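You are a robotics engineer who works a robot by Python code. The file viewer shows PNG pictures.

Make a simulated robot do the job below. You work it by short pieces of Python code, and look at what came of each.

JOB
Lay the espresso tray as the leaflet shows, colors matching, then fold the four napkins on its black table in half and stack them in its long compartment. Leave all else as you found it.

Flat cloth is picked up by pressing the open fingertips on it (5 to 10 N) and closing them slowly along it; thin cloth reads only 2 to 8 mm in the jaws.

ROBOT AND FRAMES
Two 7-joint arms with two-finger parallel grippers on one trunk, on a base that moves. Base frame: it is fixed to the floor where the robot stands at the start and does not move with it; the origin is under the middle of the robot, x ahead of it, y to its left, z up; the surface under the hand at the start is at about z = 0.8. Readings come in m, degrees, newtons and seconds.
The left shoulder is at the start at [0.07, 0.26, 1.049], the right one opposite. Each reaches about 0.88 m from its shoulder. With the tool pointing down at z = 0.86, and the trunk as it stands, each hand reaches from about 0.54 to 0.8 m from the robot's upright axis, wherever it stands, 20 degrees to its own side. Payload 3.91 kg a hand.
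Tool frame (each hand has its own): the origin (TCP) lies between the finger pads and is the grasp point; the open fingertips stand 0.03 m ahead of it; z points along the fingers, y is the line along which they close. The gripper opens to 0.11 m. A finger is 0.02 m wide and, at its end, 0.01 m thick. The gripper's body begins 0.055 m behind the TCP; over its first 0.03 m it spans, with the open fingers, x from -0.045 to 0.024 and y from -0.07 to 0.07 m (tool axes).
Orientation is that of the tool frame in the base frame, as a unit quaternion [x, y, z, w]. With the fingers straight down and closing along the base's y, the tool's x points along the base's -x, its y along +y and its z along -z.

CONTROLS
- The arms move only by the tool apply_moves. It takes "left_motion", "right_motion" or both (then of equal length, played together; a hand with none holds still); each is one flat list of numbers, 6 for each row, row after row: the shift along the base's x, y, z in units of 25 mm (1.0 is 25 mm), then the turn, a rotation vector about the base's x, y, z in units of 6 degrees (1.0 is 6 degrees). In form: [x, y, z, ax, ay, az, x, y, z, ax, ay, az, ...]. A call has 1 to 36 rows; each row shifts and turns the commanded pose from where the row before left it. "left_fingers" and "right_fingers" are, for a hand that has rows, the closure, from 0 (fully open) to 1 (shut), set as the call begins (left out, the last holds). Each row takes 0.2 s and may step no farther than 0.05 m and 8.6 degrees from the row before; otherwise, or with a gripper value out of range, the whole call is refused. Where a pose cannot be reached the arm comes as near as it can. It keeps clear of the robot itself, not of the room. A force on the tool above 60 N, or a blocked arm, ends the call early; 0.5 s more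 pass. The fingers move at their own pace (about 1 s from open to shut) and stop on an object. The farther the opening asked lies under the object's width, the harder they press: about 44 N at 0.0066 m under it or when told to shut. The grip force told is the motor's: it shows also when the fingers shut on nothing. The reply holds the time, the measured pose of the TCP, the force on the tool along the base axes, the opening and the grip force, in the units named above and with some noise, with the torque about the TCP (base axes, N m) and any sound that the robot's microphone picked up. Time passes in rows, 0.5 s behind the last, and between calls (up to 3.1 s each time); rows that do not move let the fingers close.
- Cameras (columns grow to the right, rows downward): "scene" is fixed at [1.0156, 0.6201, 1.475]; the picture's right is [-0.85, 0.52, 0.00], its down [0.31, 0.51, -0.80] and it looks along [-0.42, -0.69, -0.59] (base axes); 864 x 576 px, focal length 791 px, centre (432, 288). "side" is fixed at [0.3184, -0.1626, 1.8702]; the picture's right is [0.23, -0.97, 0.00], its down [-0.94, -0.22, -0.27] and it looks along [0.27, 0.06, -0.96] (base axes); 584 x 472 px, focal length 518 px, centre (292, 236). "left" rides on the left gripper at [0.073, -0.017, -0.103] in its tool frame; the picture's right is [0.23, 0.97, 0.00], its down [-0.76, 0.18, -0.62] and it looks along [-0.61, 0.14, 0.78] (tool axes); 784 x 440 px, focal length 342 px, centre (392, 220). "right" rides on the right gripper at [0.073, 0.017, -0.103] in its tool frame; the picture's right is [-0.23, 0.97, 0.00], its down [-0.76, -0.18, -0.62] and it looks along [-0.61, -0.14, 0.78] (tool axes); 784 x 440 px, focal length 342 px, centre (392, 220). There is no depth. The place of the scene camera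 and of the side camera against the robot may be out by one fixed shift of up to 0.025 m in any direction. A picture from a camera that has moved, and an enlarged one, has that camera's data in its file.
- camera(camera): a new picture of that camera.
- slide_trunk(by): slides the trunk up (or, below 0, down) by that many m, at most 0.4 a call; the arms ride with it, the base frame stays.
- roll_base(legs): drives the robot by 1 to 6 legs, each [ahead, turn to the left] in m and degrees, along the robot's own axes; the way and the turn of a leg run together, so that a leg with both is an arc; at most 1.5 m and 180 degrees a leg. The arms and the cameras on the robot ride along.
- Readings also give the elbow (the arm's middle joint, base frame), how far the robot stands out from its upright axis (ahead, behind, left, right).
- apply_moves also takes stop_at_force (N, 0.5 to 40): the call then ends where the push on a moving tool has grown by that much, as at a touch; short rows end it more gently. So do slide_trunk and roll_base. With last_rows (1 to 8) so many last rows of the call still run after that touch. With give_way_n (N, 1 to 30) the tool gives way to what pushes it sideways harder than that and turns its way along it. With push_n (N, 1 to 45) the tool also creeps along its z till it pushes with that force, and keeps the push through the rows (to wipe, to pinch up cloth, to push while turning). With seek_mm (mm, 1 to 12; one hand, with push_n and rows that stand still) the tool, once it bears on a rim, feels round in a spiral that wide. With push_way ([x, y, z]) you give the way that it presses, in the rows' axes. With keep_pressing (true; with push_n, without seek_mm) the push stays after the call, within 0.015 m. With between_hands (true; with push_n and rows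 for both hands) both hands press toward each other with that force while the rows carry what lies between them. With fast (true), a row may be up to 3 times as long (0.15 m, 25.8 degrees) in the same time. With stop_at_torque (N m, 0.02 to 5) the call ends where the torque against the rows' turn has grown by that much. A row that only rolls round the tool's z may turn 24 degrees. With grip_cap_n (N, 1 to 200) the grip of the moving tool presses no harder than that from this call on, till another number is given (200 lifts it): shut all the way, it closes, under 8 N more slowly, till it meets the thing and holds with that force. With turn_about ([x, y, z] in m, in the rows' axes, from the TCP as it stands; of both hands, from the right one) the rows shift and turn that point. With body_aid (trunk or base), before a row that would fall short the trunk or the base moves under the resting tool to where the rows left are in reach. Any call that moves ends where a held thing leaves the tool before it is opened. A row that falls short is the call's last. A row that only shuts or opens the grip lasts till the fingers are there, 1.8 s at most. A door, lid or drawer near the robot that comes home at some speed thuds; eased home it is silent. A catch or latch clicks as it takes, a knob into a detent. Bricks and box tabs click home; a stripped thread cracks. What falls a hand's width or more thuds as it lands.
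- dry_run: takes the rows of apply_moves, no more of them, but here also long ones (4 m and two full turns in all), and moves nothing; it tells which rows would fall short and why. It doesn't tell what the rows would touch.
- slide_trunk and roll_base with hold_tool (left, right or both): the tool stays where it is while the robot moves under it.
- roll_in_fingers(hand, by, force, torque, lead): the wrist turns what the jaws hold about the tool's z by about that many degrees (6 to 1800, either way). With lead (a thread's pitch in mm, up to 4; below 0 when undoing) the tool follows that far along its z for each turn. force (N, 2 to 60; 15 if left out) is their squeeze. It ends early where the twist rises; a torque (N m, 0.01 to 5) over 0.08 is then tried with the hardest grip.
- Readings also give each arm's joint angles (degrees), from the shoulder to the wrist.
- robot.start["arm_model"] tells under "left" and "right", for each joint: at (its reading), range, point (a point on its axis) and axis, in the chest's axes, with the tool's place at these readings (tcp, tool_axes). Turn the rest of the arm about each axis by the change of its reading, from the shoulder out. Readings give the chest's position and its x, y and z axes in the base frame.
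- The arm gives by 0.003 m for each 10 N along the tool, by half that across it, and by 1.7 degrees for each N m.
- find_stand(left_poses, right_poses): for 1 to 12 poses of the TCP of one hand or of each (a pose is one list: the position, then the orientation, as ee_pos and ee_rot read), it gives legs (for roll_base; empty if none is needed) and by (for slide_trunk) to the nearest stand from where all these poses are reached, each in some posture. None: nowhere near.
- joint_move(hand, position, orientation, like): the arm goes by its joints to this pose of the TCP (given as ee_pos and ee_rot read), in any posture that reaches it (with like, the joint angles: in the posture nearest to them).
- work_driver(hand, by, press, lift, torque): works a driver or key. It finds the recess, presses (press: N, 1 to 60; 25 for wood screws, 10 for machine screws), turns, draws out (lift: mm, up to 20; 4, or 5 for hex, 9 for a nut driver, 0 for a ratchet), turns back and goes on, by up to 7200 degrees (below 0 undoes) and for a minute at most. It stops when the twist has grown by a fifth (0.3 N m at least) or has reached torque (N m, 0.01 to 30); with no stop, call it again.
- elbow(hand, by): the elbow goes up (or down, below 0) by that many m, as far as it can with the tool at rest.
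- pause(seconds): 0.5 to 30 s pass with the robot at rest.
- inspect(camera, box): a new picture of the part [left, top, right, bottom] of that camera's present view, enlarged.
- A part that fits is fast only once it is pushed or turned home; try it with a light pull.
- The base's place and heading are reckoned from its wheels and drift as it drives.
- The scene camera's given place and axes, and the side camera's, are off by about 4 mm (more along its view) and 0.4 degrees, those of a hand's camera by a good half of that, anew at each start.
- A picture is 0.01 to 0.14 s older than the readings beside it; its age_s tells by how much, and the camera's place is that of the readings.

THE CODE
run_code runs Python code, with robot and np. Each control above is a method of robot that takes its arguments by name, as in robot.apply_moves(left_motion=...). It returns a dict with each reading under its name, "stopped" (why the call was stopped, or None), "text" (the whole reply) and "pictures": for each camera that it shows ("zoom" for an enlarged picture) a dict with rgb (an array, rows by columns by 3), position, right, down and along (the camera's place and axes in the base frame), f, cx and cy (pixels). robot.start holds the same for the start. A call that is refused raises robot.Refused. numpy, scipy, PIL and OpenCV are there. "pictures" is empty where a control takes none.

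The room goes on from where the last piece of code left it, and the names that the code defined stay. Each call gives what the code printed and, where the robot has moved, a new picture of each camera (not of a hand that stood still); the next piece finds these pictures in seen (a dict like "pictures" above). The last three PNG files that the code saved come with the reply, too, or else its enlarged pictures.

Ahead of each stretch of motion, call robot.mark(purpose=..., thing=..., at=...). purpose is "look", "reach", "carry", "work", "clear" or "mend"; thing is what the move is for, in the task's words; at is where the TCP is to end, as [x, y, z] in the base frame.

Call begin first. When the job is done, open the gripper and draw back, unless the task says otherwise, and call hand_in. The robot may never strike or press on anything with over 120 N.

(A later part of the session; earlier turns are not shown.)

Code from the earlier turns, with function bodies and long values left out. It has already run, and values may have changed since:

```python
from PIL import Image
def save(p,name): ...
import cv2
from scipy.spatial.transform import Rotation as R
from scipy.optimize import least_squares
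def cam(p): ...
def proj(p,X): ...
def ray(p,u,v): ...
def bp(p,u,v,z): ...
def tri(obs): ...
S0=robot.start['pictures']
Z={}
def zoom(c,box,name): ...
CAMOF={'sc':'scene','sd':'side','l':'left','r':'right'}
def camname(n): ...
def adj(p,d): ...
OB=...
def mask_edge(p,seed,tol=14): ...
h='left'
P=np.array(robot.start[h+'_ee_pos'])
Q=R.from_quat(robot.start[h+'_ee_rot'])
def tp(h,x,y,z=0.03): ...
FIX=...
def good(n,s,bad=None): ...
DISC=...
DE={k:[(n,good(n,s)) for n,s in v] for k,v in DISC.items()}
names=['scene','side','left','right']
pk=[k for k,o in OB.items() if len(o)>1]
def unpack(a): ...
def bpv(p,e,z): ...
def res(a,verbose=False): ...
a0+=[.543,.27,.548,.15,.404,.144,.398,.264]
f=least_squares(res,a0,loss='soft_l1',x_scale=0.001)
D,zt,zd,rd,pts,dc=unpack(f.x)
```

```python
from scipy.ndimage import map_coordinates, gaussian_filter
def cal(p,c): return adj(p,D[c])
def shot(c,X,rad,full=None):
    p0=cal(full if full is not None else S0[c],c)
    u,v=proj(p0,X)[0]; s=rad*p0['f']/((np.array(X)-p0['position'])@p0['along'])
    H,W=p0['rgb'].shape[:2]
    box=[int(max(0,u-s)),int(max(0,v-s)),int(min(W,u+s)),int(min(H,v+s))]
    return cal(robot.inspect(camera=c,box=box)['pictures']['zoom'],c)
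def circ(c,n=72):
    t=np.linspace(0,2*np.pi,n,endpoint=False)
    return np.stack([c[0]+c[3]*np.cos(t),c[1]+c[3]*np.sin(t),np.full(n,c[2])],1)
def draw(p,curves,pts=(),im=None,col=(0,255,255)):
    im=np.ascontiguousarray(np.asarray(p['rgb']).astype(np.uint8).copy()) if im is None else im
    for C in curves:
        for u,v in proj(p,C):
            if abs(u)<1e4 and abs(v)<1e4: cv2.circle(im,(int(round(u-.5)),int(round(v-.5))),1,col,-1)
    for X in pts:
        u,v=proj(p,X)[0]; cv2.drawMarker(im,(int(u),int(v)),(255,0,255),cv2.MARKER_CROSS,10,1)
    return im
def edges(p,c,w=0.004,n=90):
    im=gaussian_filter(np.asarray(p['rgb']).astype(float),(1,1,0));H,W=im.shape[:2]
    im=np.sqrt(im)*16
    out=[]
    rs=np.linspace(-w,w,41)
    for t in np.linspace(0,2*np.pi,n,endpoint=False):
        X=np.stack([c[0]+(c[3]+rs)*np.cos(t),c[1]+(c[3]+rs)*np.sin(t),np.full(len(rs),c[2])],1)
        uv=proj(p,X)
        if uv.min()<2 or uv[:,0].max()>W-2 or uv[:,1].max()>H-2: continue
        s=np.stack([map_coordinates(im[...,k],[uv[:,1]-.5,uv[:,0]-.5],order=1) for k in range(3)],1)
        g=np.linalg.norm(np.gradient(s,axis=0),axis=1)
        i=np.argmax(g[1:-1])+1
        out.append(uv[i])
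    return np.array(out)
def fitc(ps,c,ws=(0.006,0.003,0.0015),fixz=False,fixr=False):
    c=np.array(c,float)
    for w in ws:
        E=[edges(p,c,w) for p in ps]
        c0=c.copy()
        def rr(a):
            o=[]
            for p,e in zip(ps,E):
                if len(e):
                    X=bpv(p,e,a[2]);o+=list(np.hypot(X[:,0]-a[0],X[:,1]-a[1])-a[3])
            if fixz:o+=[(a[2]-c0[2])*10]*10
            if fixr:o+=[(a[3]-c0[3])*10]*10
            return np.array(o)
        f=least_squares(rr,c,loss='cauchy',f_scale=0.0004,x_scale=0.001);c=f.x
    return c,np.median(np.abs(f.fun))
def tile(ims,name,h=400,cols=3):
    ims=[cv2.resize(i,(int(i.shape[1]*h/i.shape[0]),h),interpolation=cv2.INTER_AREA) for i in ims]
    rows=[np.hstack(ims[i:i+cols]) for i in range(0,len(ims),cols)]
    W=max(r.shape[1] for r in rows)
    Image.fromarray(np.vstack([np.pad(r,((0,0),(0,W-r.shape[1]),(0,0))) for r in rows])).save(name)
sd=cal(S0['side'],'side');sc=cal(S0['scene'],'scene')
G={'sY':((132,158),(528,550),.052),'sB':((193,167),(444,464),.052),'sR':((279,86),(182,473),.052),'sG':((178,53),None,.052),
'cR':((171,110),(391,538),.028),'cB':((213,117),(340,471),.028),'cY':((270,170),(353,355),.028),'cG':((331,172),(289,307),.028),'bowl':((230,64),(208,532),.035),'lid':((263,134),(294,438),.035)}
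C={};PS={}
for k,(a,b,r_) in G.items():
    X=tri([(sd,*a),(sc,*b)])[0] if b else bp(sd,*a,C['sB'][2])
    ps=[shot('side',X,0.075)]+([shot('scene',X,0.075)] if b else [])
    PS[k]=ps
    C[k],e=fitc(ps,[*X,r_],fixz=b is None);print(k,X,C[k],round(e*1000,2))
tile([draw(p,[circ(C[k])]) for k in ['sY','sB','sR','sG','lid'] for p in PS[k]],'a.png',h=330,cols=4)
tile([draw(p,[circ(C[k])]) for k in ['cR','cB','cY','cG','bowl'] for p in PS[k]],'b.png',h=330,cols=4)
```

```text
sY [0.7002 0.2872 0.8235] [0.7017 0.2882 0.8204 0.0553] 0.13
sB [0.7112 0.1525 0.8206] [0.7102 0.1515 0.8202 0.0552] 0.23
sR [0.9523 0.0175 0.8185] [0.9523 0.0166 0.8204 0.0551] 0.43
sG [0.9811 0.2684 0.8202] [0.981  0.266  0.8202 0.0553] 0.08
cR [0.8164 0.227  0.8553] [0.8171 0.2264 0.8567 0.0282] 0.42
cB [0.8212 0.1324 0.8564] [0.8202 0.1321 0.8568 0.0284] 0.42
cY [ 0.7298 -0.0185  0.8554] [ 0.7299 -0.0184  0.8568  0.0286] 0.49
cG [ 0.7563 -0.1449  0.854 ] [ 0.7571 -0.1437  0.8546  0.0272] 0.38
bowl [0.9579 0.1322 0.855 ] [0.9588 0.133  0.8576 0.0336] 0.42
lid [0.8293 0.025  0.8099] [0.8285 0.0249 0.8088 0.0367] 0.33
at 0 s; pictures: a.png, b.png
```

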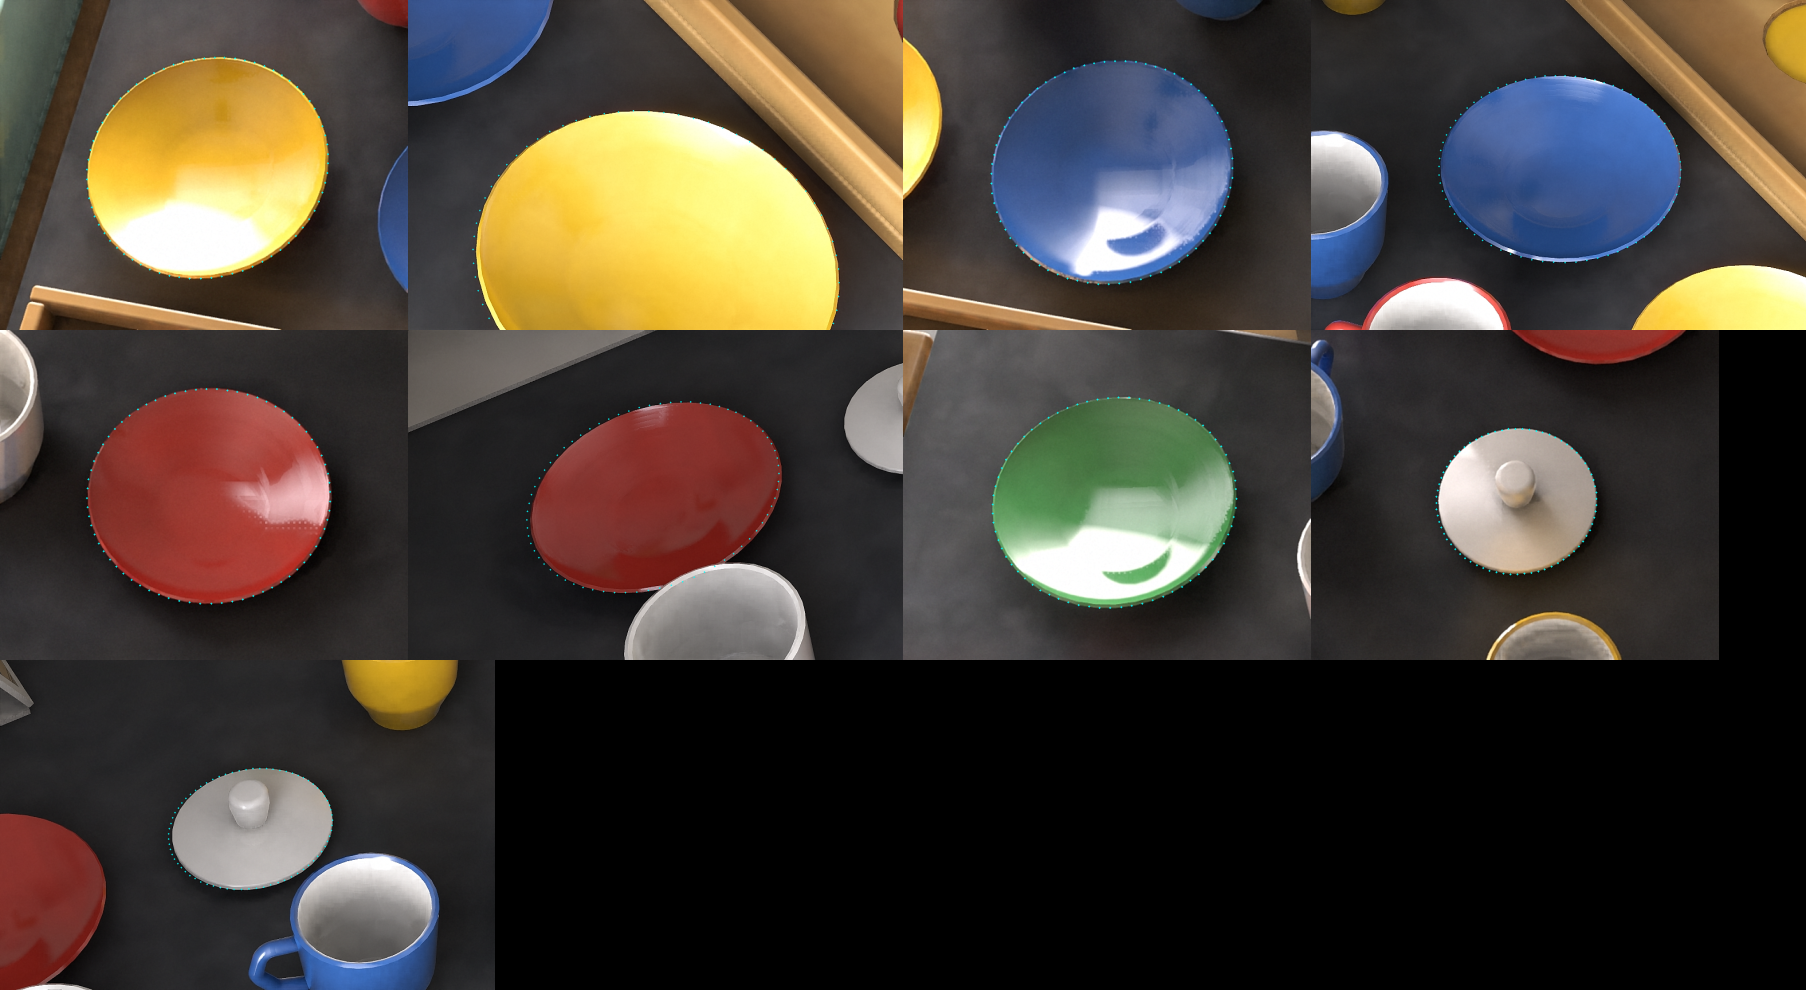

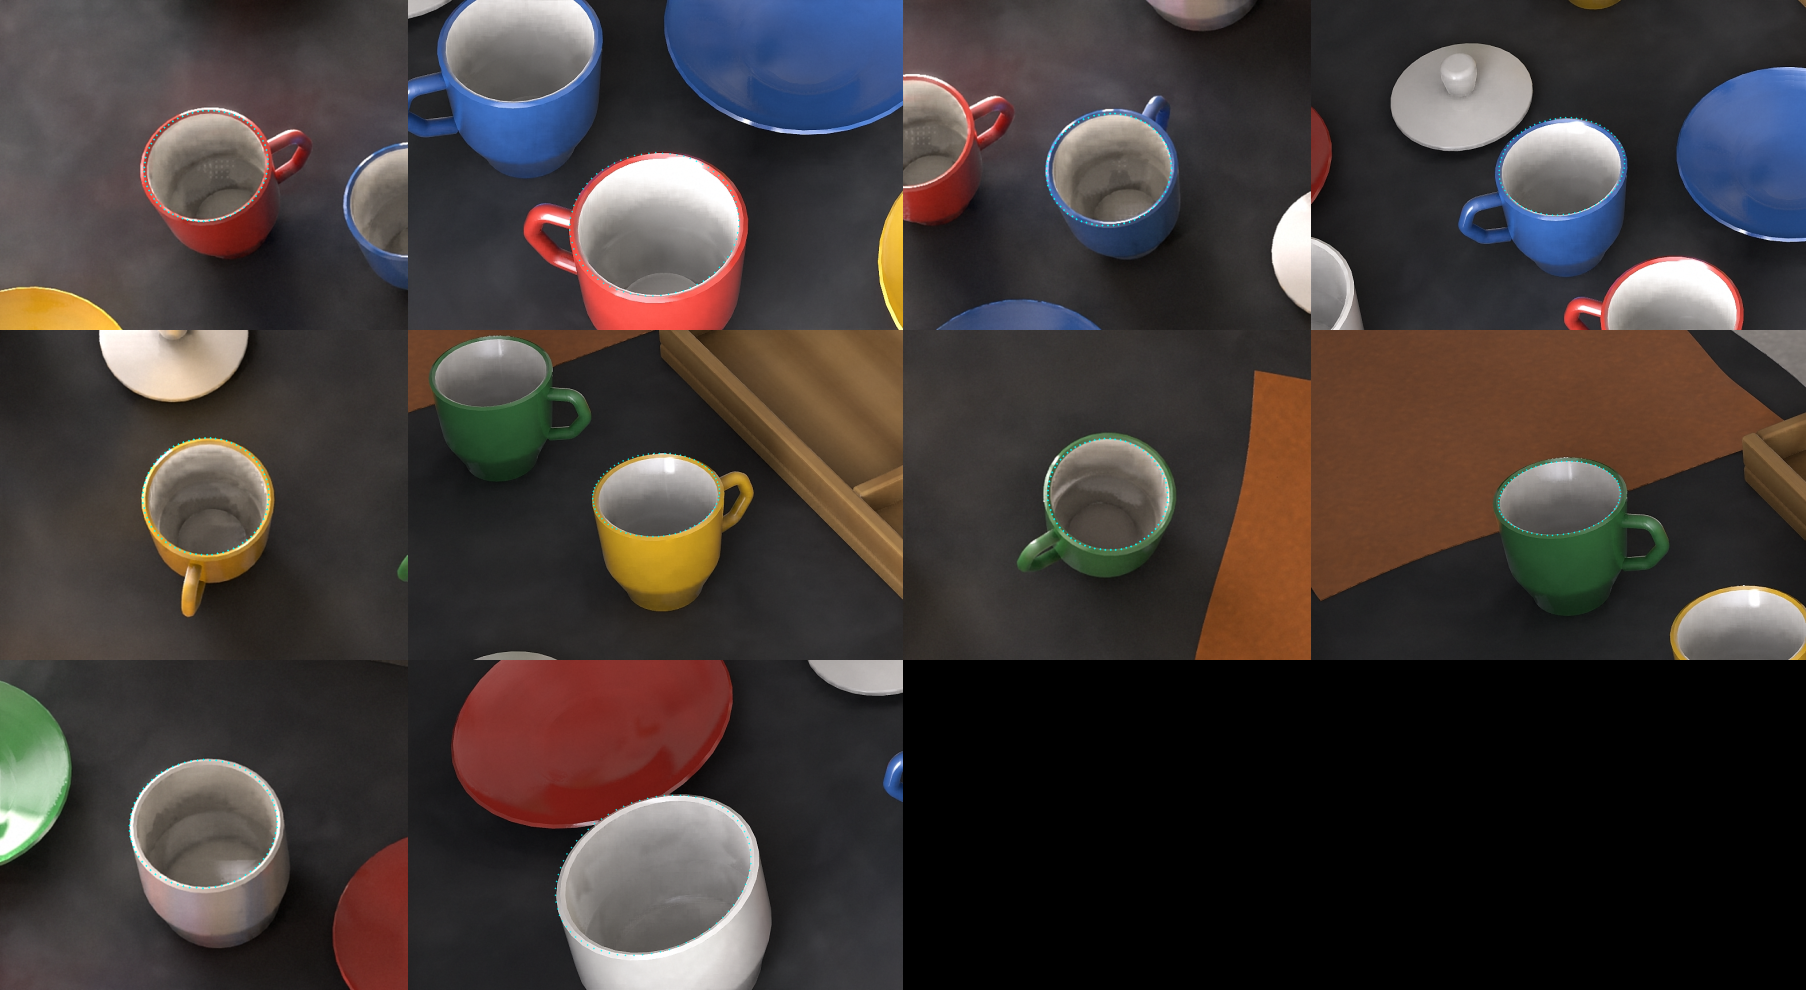

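```python
for k in ['sY','sB','sR','sG']:
    print(k,[fitc([p],C[k],ws=(0.003,0.0015),fixz=True)[0] for p in PS[k]])
zoom('side',[0,260,330,472],'sd4')
zoom('scene',[560,100,864,576],'sc9')
zoom('side',[300,300,584,472],'sd5')
for nm,(c,u,v,z) in {'tblNL':(sd,45,336,.8),'tblFL':(sd,147,12,.8),'tblN2':(sd,584,438,.8),'tblNR':(sc,349,105,.8),'tblR2':(sc,50,181,.8),'leafL':(sd,327,125,.8),'leafR':(sd,513,157,.8),'leafL2':(sc,205,391,.8),'leafLb':(sc,40,457,.8)}.items(): print(nm,bp(c,u,v,z))
```

```text
sY [array([0.7019, 0.2882, 0.8204, 0.0554]), array([0.7011, 0.2882, 0.8204, 0.0549])]
sB [array([0.7104, 0.1514, 0.8202, 0.0553]), array([0.7098, 0.1519, 0.8202, 0.0549])]
sR [array([0.9526, 0.0163, 0.8204, 0.0552]), array([0.9512, 0.0176, 0.8204, 0.055 ])]
sG [array([0.981 , 0.266 , 0.8202, 0.0553])]
tblNL [0.2927 0.3454 0.8   ]
tblFL [1.0877 0.3845 0.8   ]
tblN2 [ 0.352  -0.7359  0.8   ]
tblNR [ 0.3512 -0.7858  0.8   ]
tblR2 [ 0.9463 -0.765   0.8   ]
leafL [ 0.8905 -0.1101  0.8   ]
leafR [ 0.9098 -0.5329  0.8   ]
leafL2 [ 0.8874 -0.1112  0.8   ]
leafLb [ 1.0778 -0.1047  0.8   ]
at 0 s; pictures: sd4.png, sc9.png, sd5.png
```

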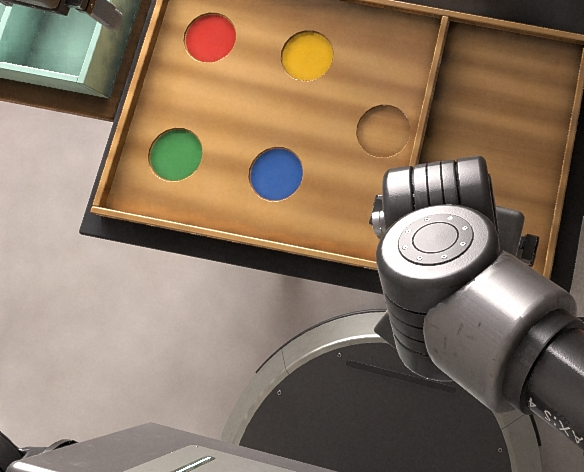

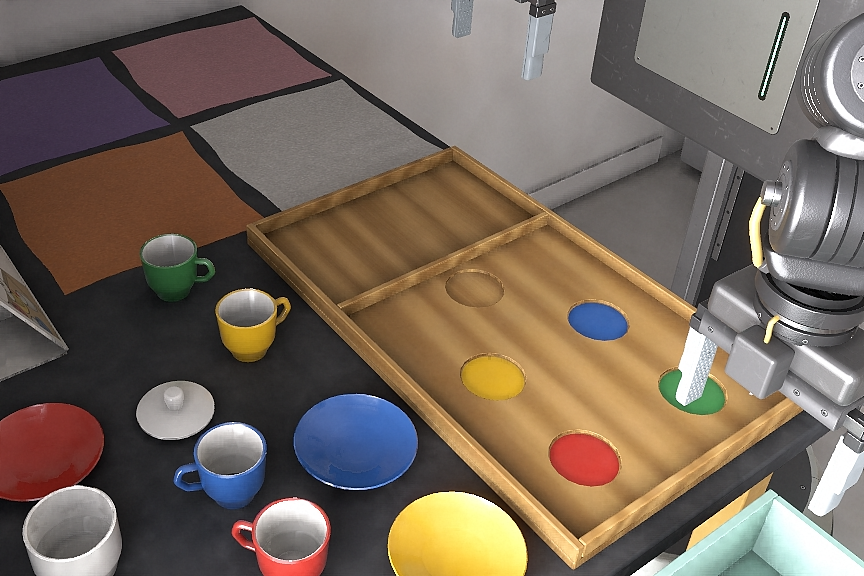

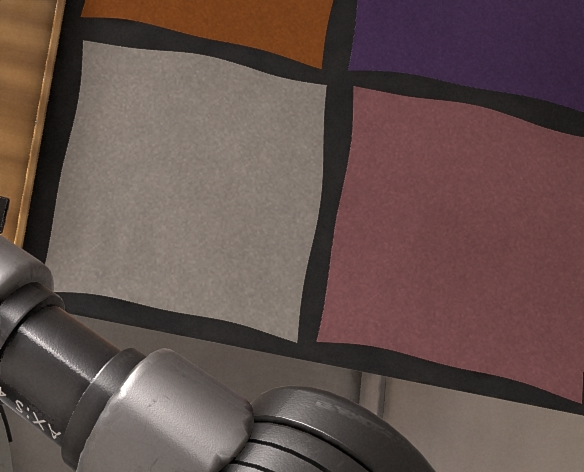

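```python
AM=robot.start['arm_model']
def fk(h,q,allp=False):
    m=AM[h];Rm=np.eye(3);t=np.zeros(3);P=[];A=[]
    for i in range(7):
        p=Rm@np.array(m['point'][i])+t;a=Rm@np.array(m['axis'][i]);a/=np.linalg.norm(a);P.append(p);A.append(a)
        Ri=R.from_rotvec(a*np.radians(q[i]-m['at'][i])).as_matrix()
        Rm=Ri@Rm;t=Ri@(t-p)+p
    tcp=Rm@np.array(m['tcp'])+t;Rt=Rm@np.array(m['tool_axes']).T
    return (tcp,Rt,np.array(P),np.array(A)) if allp else (tcp,Rt)
def ik(h,p,Rt,q0,it=60):
    rg=np.array(AM[h]['range']);q=np.array(q0,float)
    for _ in range(it):
        t,Rc,P,A=fk(h,q,True)
        e=np.r_[p-t,0.3*R.from_matrix(Rt@Rc.T).as_rotvec()]
        if np.linalg.norm(e)<2e-4:break
        J=np.vstack([np.cross(A,t-P).T,0.3*A.T])
        w=np.ones(7)
        for k in range(2):
            Jw=J*w;dq=w*(Jw.T@np.linalg.solve(Jw@Jw.T+1e-4*np.eye(6),e))
            hit=((q<=rg[:,0]+2.01)&(dq<0))|((q>=rg[:,1]-2.01)&(dq>0));w[hit]=0
        dq=np.degrees(dq);dq*=min(1,15/max(np.abs(dq).max(),1e-9))
        q=np.clip(q+dq,rg[:,0]+2,rg[:,1]-2)
    return q,np.linalg.norm(e)
DOWN=R.from_quat([0,1,0,0])
def ori(yaw=0,tilt=0,roll=0):
    # tilt>0: fingers lean toward the tool's -x side (ahead at yaw 0)
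    return R.from_euler('z',yaw,degrees=True)*R.from_euler('y',-tilt,degrees=True)*R.from_euler('x',roll,degrees=True)*DOWN
print(ori(0,30).apply([0,0,1]))
def pose(p,o): return [float(x) for x in list(p)+list(o.as_quat())]
for nm,kw in {'sG':dict(left_poses=[pose([.981,.266,.84],ori(0))]),
 'sG+place':dict(left_poses=[pose([.981,.266,.84],ori(0)),pose([.4,.261,.85],ori(90))]),
 'sG30':dict(left_poses=[pose([.981,.266,.84],ori(0,30))]),
 'sY':dict(left_poses=[pose([.70,.288,.84],ori(0)),pose([.55,.148,.85],ori(90)),pose([.71,.15,.84],ori(0)),pose([.406,.141,.85],ori(90))]),
 'cups':dict(left_poses=[pose([.82,.226,.86],ori(0)),pose([.4,.26,.87],ori(90)),pose([.406,.141,.87],ori(90))]),
 'nap':dict(left_poses=[pose([.5,-.6,.83],ori(0))],right_poses=[pose([.7,-.6,.83],ori(0))])}.items():
    r=robot.find_stand(**kw);print(nm,r['text'])
# chest corners
for y in(-0.15,-0.17,-0.19):
    d=ray(sc,640,171);print(sc['position']+d*(y-sc['position'][1])/d[1])
p=cal(Z['sd4'],'side')
for z in(1.15,1.2,1.25):print(bp(p,155,424,z))
for z in(0.1,0.2,0.3):print('base',bp(p,370,311,z))
p=cal(Z['sd5'],'side');print('wall',bp(p,362,372,0),bp(p,385,385,0.08))
p=cal(Z['sc9'],'scene');print('wall',bp(p,660,165,0),bp(p,560,205,0))
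```

```text
[ 0.5    0.    -0.866]
sG legs: [[0.0, -14.0], [0.3092, 0.0], [0.0, -1.0]]
by: 0.0
sG+place legs: [[0.0, -45.0], [0.3182, 0.0], [0.0, 15.0]]
by: 0.0
sG30 legs: [[0.0, -14.0], [0.3092, 0.0], [0.0, 14.0]]
by: 0.0
sY legs: [[0.075, 0.0]]
by: 0.0
cups legs: [[0.0, -14.0], [0.3092, 0.0], [0.0, 14.0]]
by: 0.3
nap legs: [[0.0, -63.4], [0.5031, 0.0], [0.0, 48.4]]
by: 0.2
[ 0.1522 -0.15    0.8792]
[ 0.1299 -0.17    0.8639]
[ 0.1076 -0.19    0.8487]
[0.1827 0.0744 1.15  ]
[0.1921 0.0577 1.2   ]
[0.2014 0.041  1.25  ]
base [0.2649 0.1031 0.1   ]
base [0.2678 0.0879 0.2   ]
base [0.2708 0.0727 0.3   ]
wall [ 0.3397 -0.8024  0.    ] [ 0.3279 -0.813   0.08  ]
wall [-0.962  -0.8522  0.    ] [-0.5834 -0.851   0.    ]
at 0 s; pictures: scene, side
```

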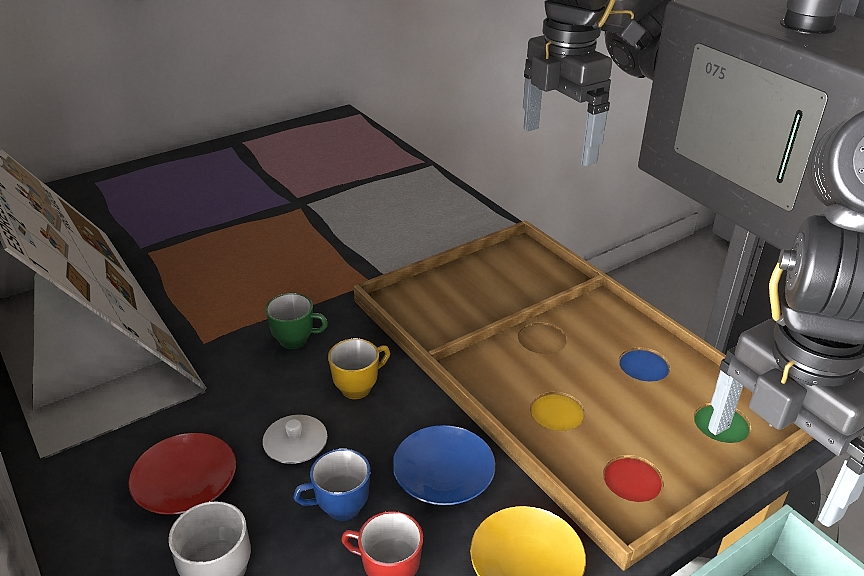

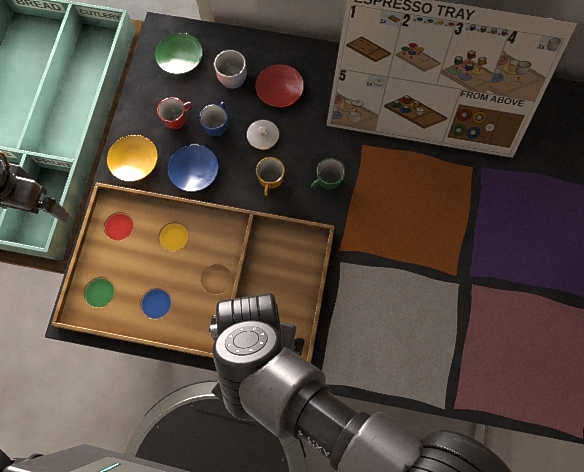

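```python
p=zoom('scene',[680,190,800,360],'sc10');p=cal(p,'scene')
rng=np.random.default_rng(0)
def sols(h,p,o,base=(0,0,0),zc=1.0492,n=20,seed=None):
    Rb=R.from_euler('z',base[2],degrees=True)
    pl=Rb.inv().apply(np.array(p)-[base[0],base[1],zc]);Rl=(Rb.inv()*o).as_matrix()
    rg=np.array(AM[h]['range']);out=[]
    for i in range(n):
        q0=np.array(AM[h]['at'],float)+(rng.normal(0,25,7) if i else 0) if seed is None else np.array(seed,float)+(rng.normal(0,25,7) if i else 0)
        if i>n//2:q0=rg[:,0]+rng.random(7)*(rg[:,1]-rg[:,0])
        q,e=ik(h,pl,Rl,np.clip(q0,rg[:,0]+2,rg[:,1]-2))
        if e<1e-3:out.append(q)
    return out
for zc in(1.0,1.05,1.15,1.25):
  for tilt in(0,15,30,45):
    lo,hi=0.6,1.0
    for _ in range(6):
        m=(lo+hi)/2
        if sols('left',[m,.266,.84],ori(0,tilt),zc=zc,n=4):lo=m
        else:hi=m
    print(zc,tilt,round(lo,3))
def dry(h,P,O):
    st=ST
    d=np.array(P)-st[h+'_ee_pos'];rv=(O*R.from_quat(st[h+'_ee_rot']).inv()).as_rotvec(degrees=True)
    return robot.dry_run(**{h+'_motion':[float(x) for x in list(d/0.025)+list(rv/6)]})['text']
ST=robot.start
print(dry('left',[.702,.288,.84],ori(0)))
print(dry('left',[.74,.288,.84],ori(0)))
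print(dry('left',[.78,.288,.84],ori(0)))
print(dry('left',[.4,.14,.85],ori(90)))
print(dry('left',[.4,.14,.85],ori(-90)))
```

```text
1.0 0 0.7
1.0 15 0.769
1.0 30 0.85
1.0 45 0.894
1.05 0 0.706
1.05 15 0.775
1.05 30 0.838
1.05 45 0.881
1.15 0 0.706
1.15 15 0.775
1.15 30 0.831
1.15 45 0.869
1.25 0 0.7
1.25 15 0.75
1.25 30 0.8
1.25 45 0.831
every row is in reach
left hand would fall short: row 1 (row 1: joint 3 at its end (1 is at the shoulder); short by 0.041 m and 0.0 degrees; another posture of the arm reaches the last pose; with body_aid the robot looks for a place from which the rows are in reach)
left hand would fall short: row 1 (row 1: joint 3 at its end (1 is at the shoulder); short by 0.09 m and 0.0 degrees; no clear posture reaches the last pose from here; it does with the base 0.1 m ahead and 0.0 to the left; it does with the tool turned by [0.0, -30.0, 0.0] degrees about the base axes; with body_aid the robot looks for a place from which the rows are in reach)
left hand would fall short: row 1 (row 1: joint 5, 7 at its end (1 is at the shoulder); short by 0.225 m and 69.0 degrees; another posture of the arm reaches the last pose; with body_aid the robot looks for a place from which the rows are in reach)
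every row is in reach
at 0 s; pictures: scene, side, sc10.png
```

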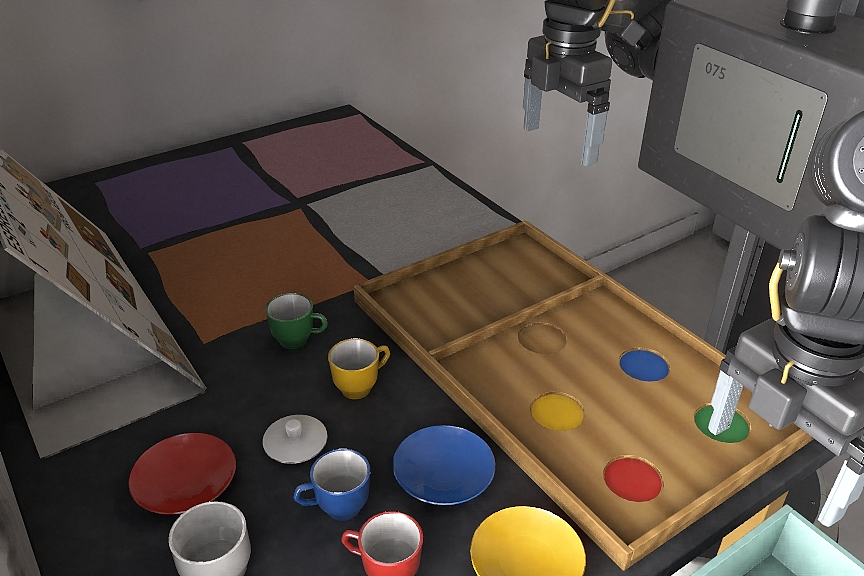

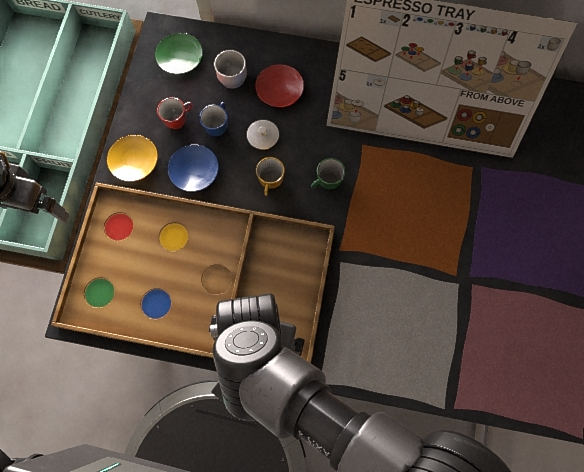

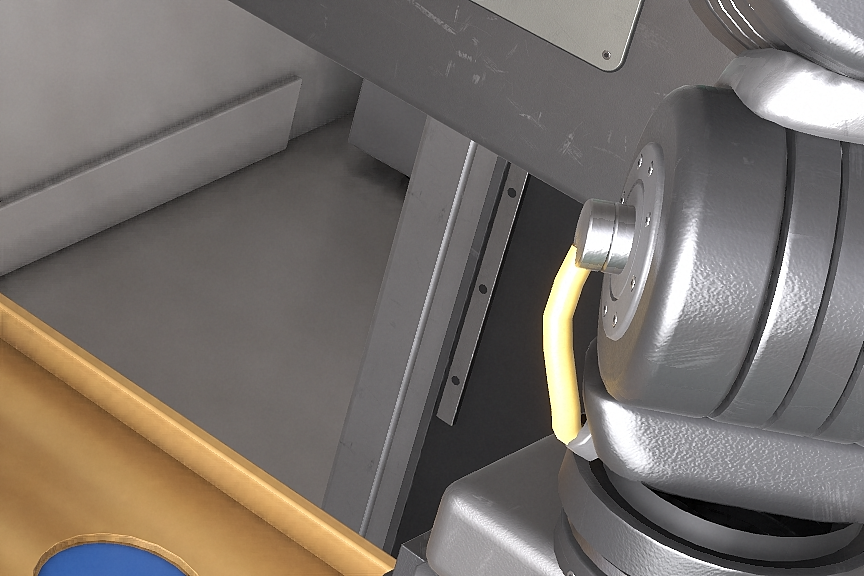

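```python
p=cal(Z['sc10'],'scene')
for u,v in[(325,510),(428,115),(365,535),(473,142),(445,420)]:
    d=ray(p,u,v);print(u,v,[np.round(p['position']+d*(y-p['position'][1])/d[1],3) for y in(-0.14,-0.10,-0.06)])
def T(*o): 
    X,e=tri([(cal(Z[n],camname(n)),u,v) for n,u,v in o]);return X,e
print('FL outer top',T(('sd1',140,31),('l1',524,354),('sc4',368,534)))
print('FR outer top',T(('sc7',66,250),('sd2',204,146)))
print('NR outer top',T(('sc7',546,66),('r2',362,60)))
print('div far',T(('sc7',276,432),('sd1',513,106)))
zoom('scene',[590,510,670,576],'sc11');zoom('side',[80,170,130,215],'sd6');zoom('scene',[340,265,400,325],'sc12')
tile([Z['sc11']['rgb'],Z['sd6']['rgb'],Z['sc12']['rgb']],'a.png',h=472)
```

```text
325 510 [array([-0.119, -0.14 ,  0.416]), array([-0.06 , -0.1  ,  0.471]), array([-0.   , -0.06 ,  0.526])]
428 115 [array([-0.115, -0.14 ,  0.7  ]), array([-0.056, -0.1  ,  0.74 ]), array([ 0.003, -0.06 ,  0.78 ])]
365 535 [array([-0.167, -0.14 ,  0.374]), array([-0.105, -0.1  ,  0.431]), array([-0.043, -0.06 ,  0.489])]
473 142 [array([-0.163, -0.14 ,  0.667]), array([-0.102, -0.1  ,  0.708]), array([-0.04, -0.06,  0.75])]
445 420 [array([-0.215, -0.14 ,  0.446]), array([-0.151, -0.1  ,  0.5  ]), array([-0.087, -0.06 ,  0.553])]
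FL outer top (array([0.6249, 0.3425, 0.8254]), [array([1.9, 0.5]), array([1.3, 2.1]), array([2.6, 0.1])])
FR outer top (array([ 0.65  , -0.177 ,  0.8261]), [array([-0.7, -0.2]), array([-0.2,  0.1])])
NR outer top (array([ 0.3401, -0.1914,  0.8254]), [array([2.2, 1.2]), array([-1.2,  2. ])])
div far (array([ 0.6334, -0.0053,  0.8268]), [array([-1.8, -0.3]), array([-0.7,  0.5])])
at 0 s; pictures: sd6.png, sc12.png, a.png
```

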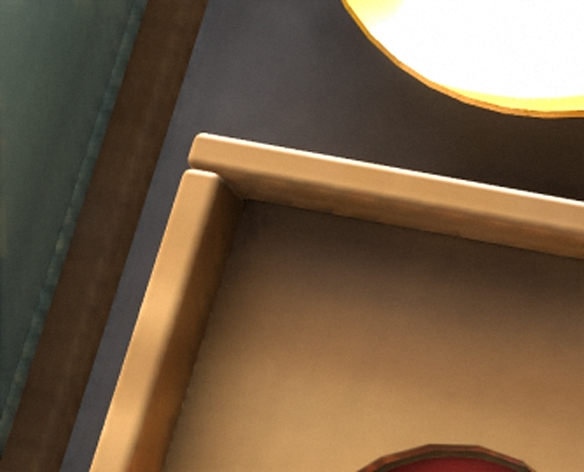

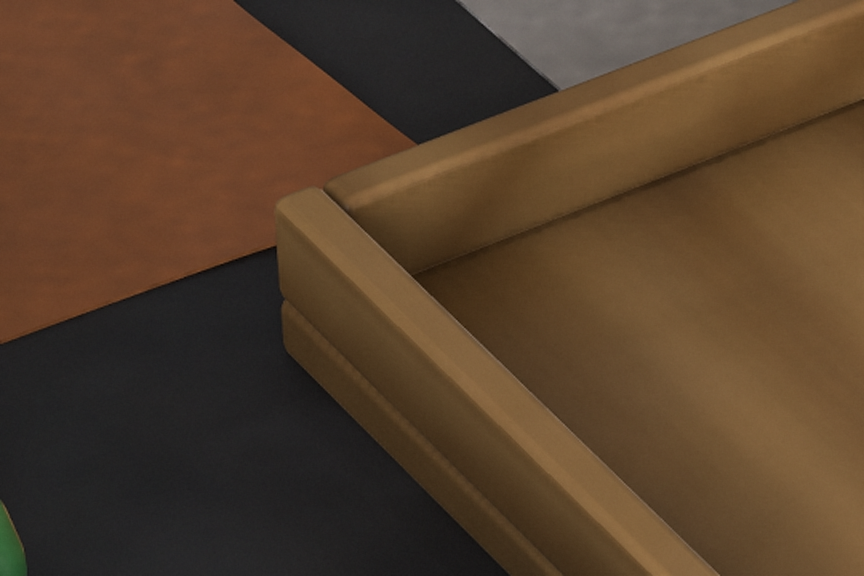

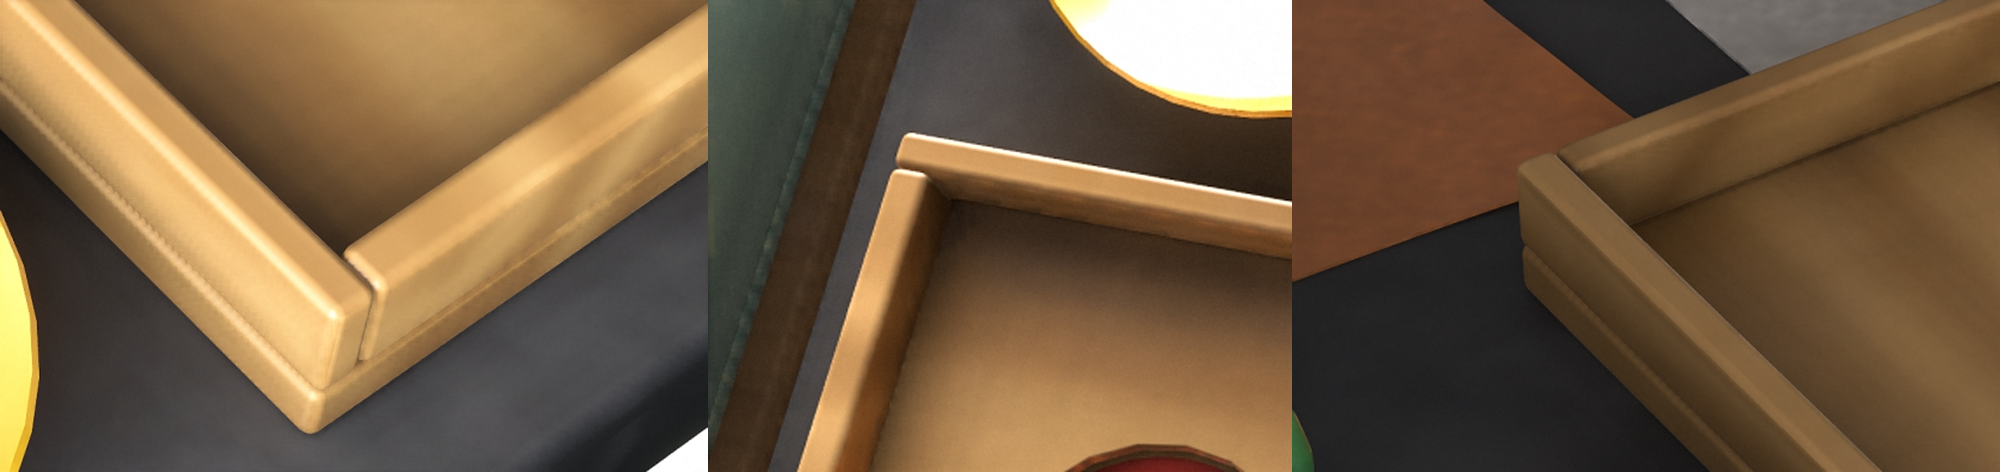

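```python
p=zoom('scene',[690,440,850,576],'sc13')
q=zoom('left',[300,120,420,280],'l2')
for k in ['cR','cB','cY','cG','lid']:
    Z['sd'+k]=PS[k][0];Z['sc'+k]=PS[k][1]
ims=[]
for k in ['cR','cB','cY','cG']:
    c=C[k]
    cur=[np.array([[c[0]+r*np.cos(a),c[1]+r*np.sin(a),0.8475] for r in np.linspace(.036,.05,4)]) for a in np.radians(np.arange(0,360,15))]
    ims.append(draw(PS[k][0],cur))
tile(ims,'a.png',h=472,cols=2)
```

```text
at 0 s; pictures: sc13.png, l2.png, a.png
```

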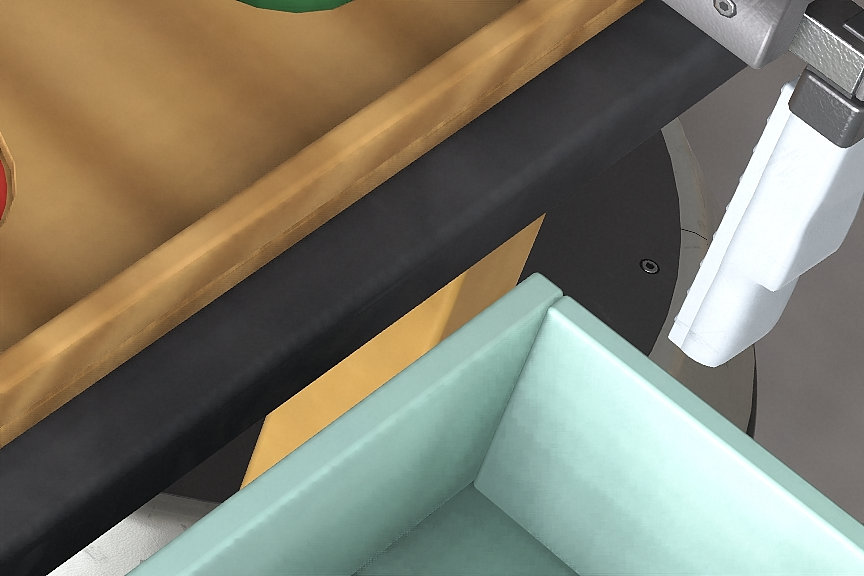

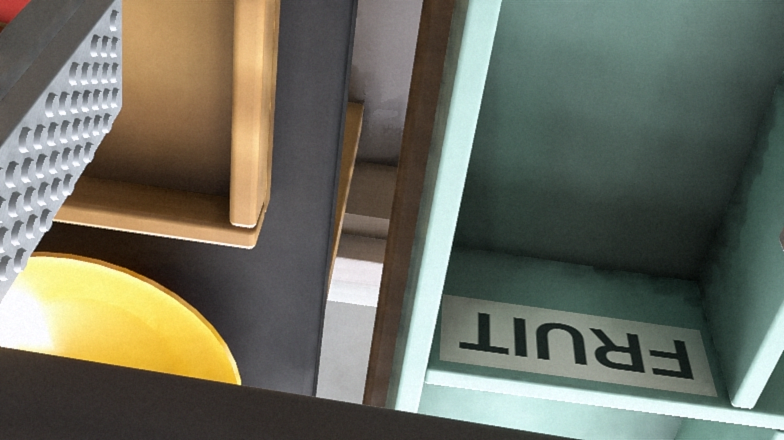

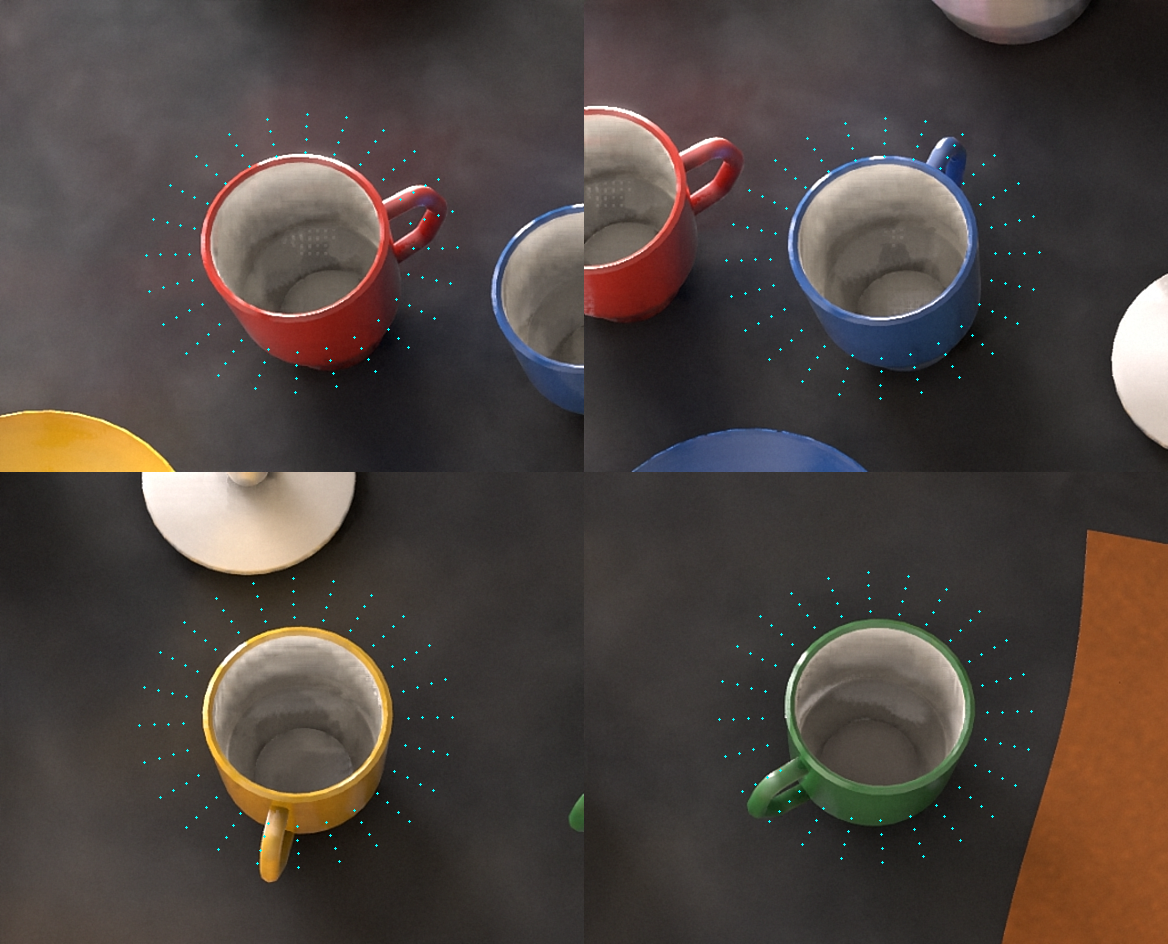

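```python
p=cal(Z['sc13'],'scene')
for u,v in[(268,413),(465,272),(546,212)]:
    d=ray(p,u,v);print([np.round(p['position']+d*(x-p['position'][0])/d[0],3) for x in(0.31,0.37,0.40)])
print('crate corner',tri([(p,535,272),(sd,47,252)]))
print('crate far',bp(sd,124,10,0.88))
# handles: outermost tip in side and scene zooms
for k,(a,b) in {'cR':((442,208),(13,458)),'cB':((957-584,142),(641,315)),'cY':((269,878-472),(630,297)),'cG':((750-584,808-472),(405,193))}.items():
    pb=cal(Z['sc2' if k=='cR' else 'sc1' if k=='cB' else 'sc3'],'scene')
    X,e=tri([(PS[k][0],*a),(pb,*b)]);d=X[:2]-C[k][:2]
    print(k,X,e,np.degrees(np.arctan2(d[1],d[0])),np.linalg.norm(d))
c,e=fitc([cal(Z['sc7'],'scene'),cal(Z['sd1'],'side')],[.484,.034,.812,.029],ws=(.006,.003,.0015));print('bowl recess',c,e);C['recW']=c
for k,v in dc.items():
    c,e=fitc([cal(Z['sc4'],'scene'),cal(Z['sd1'],'side')],[*v,.812,.029],ws=(.0015,));print(k,c,e)
print('knob top',tri([(cal(Z['sc1'],'scene'),639,80),(PS['lid'][0],(1515-1311)*472/330,(473-330)*472/330)]))
ims=[draw(cal(Z['sc7'],'scene'),[circ(C['recW'])]),draw(cal(Z['sc4'],'scene'),[circ([*v,.812,.029]) for v in dc.values()])]
tile(ims,'a.png',h=576,cols=2)
```

```text
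[array([0.31 , 0.26 , 0.532]), array([0.37 , 0.292, 0.611]), array([0.4  , 0.307, 0.651])]
[array([0.31 , 0.303, 0.651]), array([0.37 , 0.331, 0.72 ]), array([0.4  , 0.345, 0.755])]
[array([0.31 , 0.318, 0.694]), array([0.37 , 0.345, 0.76 ]), array([0.4  , 0.358, 0.793])]
crate corner (array([0.4551, 0.3854, 0.8355]), [array([2.5, 0.2]), array([ 0.3, -0.1])])
crate far [1.023  0.3958 0.88  ]
cR [0.8496 0.1915 0.8343] [array([ 0.1, -0.3]), array([0.2, 0.1])] -47.062447599472094 0.04768357335761134
cB [0.8694 0.1229 0.8389] [array([-1.8,  1.5]), array([-2.5, -0.5])] -10.5516583009341 0.05012685013287508
cY [ 0.6799 -0.021   0.8349] [array([-2. ,  1.6]), array([-2.4, -0.5])] -177.10460944810717 0.05006346761074051
cG [ 0.721  -0.1108  0.8357] [array([-1.6,  1.3]), array([-1.9, -0.5])] 137.60161874277352 0.04888235435035157
bowl recess [0.485  0.0353 0.8127 0.0314] 0.00020539590784194282
red [0.5453 0.269  0.8115 0.0295] 0.00037435068122675455
yel [0.5509 0.1488 0.8115 0.0296] 0.00037677051594337853
blu [0.4073 0.1418 0.8111 0.0297] 0.00034466179101629024
grn [0.4011 0.2619 0.8119 0.0297] 0.00042152755562204977
knob top (array([0.829 , 0.0256, 0.8324]), [array([-4.1, -1. ]), array([-3.3,  3. ])])
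at 0 s; pictures: a.png
```

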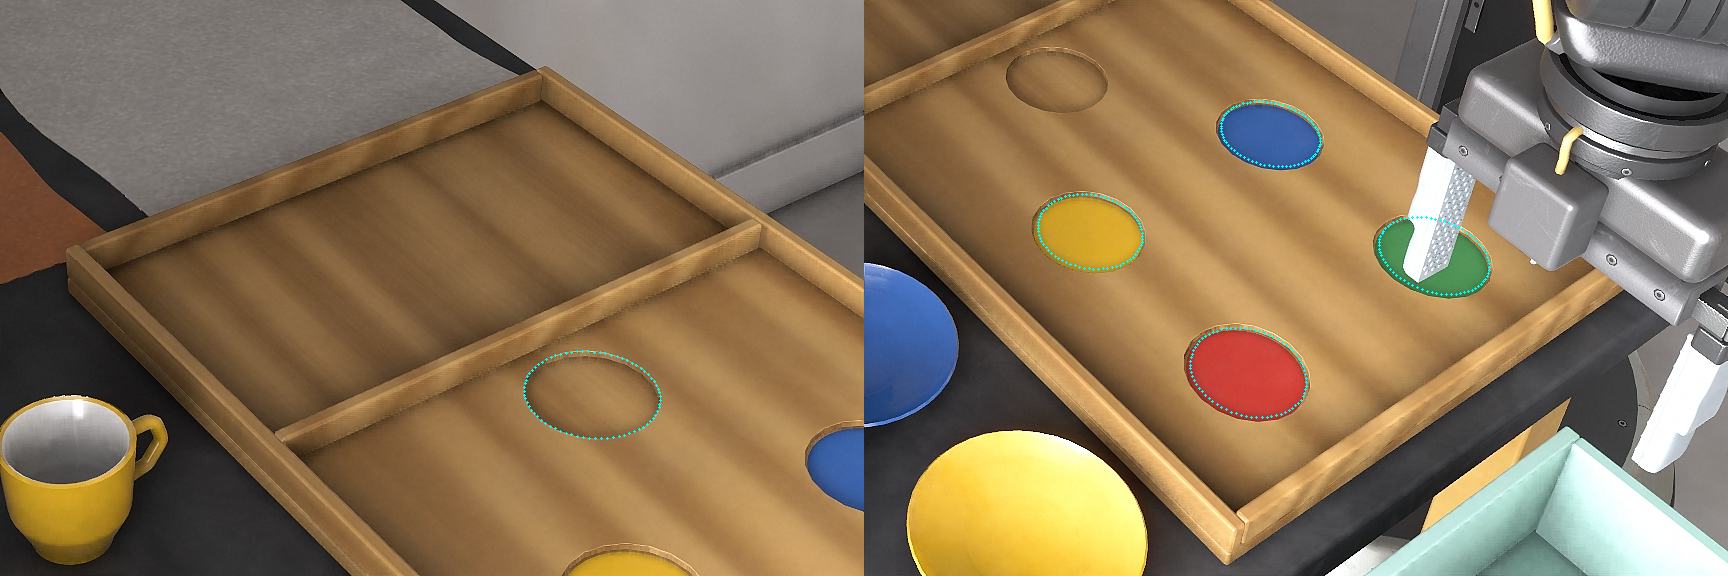

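```python
from scipy.spatial.transform import Slerp
from scipy.ndimage import gaussian_filter1d
ST=robot.start
def cur(h): return np.array(ST[h+'_ee_pos'],float),R.from_quat(ST[h+'_ee_rot'])
def dense(p0,o0,wps,blend,v,w):
    # wps: (pos,rot[,speed]); returns dense samples with a 'time' parameter in rows
    P=[np.array(p0,float)];O=[o0];V=[]
    for x in wps:
        P.append(np.array(x[0],float));O.append(x[1] if x[1] is not None else O[-1]);V.append(x[2] if len(x)>2 else v)
    t=[0]
    for i in range(len(V)):
        t.append(t[-1]+max(np.linalg.norm(P[i+1]-P[i])/V[i],np.degrees((O[i+1]*O[i].inv()).magnitude())/w,1e-3))
    return np.array(t),np.array(P),Slerp(t,R.concatenate(O))
def plan(h,wps,v=0.04,w=7.5,blend=0.6,n=None,start=None):
    p0,o0=cur(h) if start is None else start
    t,P,sl=dense(p0,o0,wps,blend,v,w)
    pad=2*blend
    N=int(np.ceil(t[-1]+2*pad*0.6)) if n is None else n
    N=max(N,1)
    M=N*20+1
    tt=np.linspace(-pad*0.6,t[-1]+pad*0.6,M);dt=tt[1]-tt[0]
    tc=np.clip(tt,0,t[-1])
    X=np.stack([np.interp(tc,t,P[:,k]) for k in range(3)],1)
    ts=tc
    if blend>0:
        k=max(1,int(pad*0.6/dt));ker=np.hanning(2*k+3)[1:-1];ker/=ker.sum()
        X=np.stack([np.convolve(np.pad(X[:,j],k,mode='edge'),ker,'valid') for j in range(3)],1)
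        ts=np.clip(np.convolve(np.pad(tc,k,mode='edge'),ker,'valid'),0,t[-1])
    X=X[::20];O=sl(ts[::20]);X[0]=P[0];X[-1]=P[-1]
    return X,O
def rows(X,O):
    d=np.diff(X,axis=0)/0.025;rv=(O[1:]*O[:-1].inv()).as_rotvec(degrees=True)/6
    return [float(x) for x in np.hstack([d,rv]).ravel()]
def show(r=None):
    r=r or ST
    if r.get('stopped'):print('STOPPED',r['stopped'])
    for h in('left','right'):
        o=R.from_quat(r[h+'_ee_rot'])*DOWN.inv()
        print(h,np.array(r[h+'_ee_pos']),'ypr',np.round(o.as_euler('ZYX',degrees=True),1),'F',r[h+'_contact_force'],'T',r[h+'_ft_torque'],'w',r[h+'_width'],'g',r[h+'_grip_force'],r[h+'_joint angles'])
    ex=[l for l in r['text'].split('\n') if not l.startswith(('left_','right_','chest axes','trunk travel','stands out'))]
    print(' | '.join(ex))
def upd(r):
    global ST
    ST=r;return r
def go(h,wps,fingers=None,v=0.04,w=7.5,blend=0.6,check=True,hold=0,quiet=False,**kw):
    X,O=plan(h,wps,v,w,blend);rw=rows(X,O)+[0.0]*6*hold
    if check:
        t=robot.dry_run(**{h+'_motion':rw})['text']
        if 'every row is in reach' not in t: raise RuntimeError(t)
    a={h+'_motion':rw,**kw}
    if fingers is not None:a[h+'_fingers']=fingers
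    r=upd(robot.apply_moves(**a))
    if not quiet or r['stopped']:show(r)
    return r
def test(h,wps,**kw):
    X,O=plan(h,wps,**kw);rw=rows(X,O)
    if len(rw)>216:
        i=np.unique(np.round(np.linspace(0,len(X)-1,37)).astype(int));rw=rows(X[i],O[i])
    print(len(X)-1,robot.dry_run(**{h+'_motion':rw})['text'])
def grip(h,f,n=1,**kw):
    r=upd(robot.apply_moves(**{h+'_motion':[0.0]*6*n,h+'_fingers':f},**kw));show(r);return r
def mark(p,t,at): robot.mark(purpose=p,thing=t,at=[float(x) for x in at])
REC={'Y':np.array([.5504,.1486]),'R':np.array([.5449,.2689]),'B':np.array([.4069,.1414]),'G':np.array([.4007,.2616]),'W':np.array([.4846,.0350])}
TY=2.8
def u(yaw): return np.array([np.cos(np.radians(yaw)),np.sin(np.radians(yaw)),0])
cY=np.array([.7017,.2882,0])
pre=cY-0.032*u(0)+[0,0,.862];gp=cY-0.012*u(0)+[0,0,.84]
pl=np.r_[REC['Y'],.849]-0.012*u(-87)
test('left',[(pre,ori(0)),(gp,None),(gp+[0,0,.05],None),(pl+[0,0,.04],ori(-87)),(pl,None),(pl+[0,0,.06],None),([.68,.1515,.87],ori(0)),([.698,.1515,.84],ori(0)),([.698,.1515,.9],ori(0)),([.406,.153,.9],ori(-87)),([.406,.153,.849],ori(-87))])
mark('reach','yellow saucer',gp)
go('left',[(pre+[-0.03,0.015,0.035],ori(0)),(pre,ori(0),0.025)])
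```

```text
50 every row is in reach
left [0.6696 0.2879 0.8619] ypr [0.  0.1 0. ] F [-0.4, 0.2, -0.2] T [-0.03, -0.05, 0.0] w 0.11 g 0.1 [110.9, 14.6, -134.0, 55.8, -68.5, 37.9, 130.6]
right [ 0.374  -0.0967  1.0325] ypr [0.1 0.1 0. ] F [0.0, -0.1, -0.4] T [0.01, 0.0, 0.0] w 0.11 g 0.0 [153.9, 12.3, -121.6, 122.7, -41.9, 44.7, -157.8]
t: 2.0 | left joints allow a turn about the tool's z of: [310.0, -50.0] | robot x, y, heading: [0.0008, 0.0009, -0.1] | chest position: [-0.0, -0.0, 1.0491]
at 2 s; pictures: scene, left, side
```

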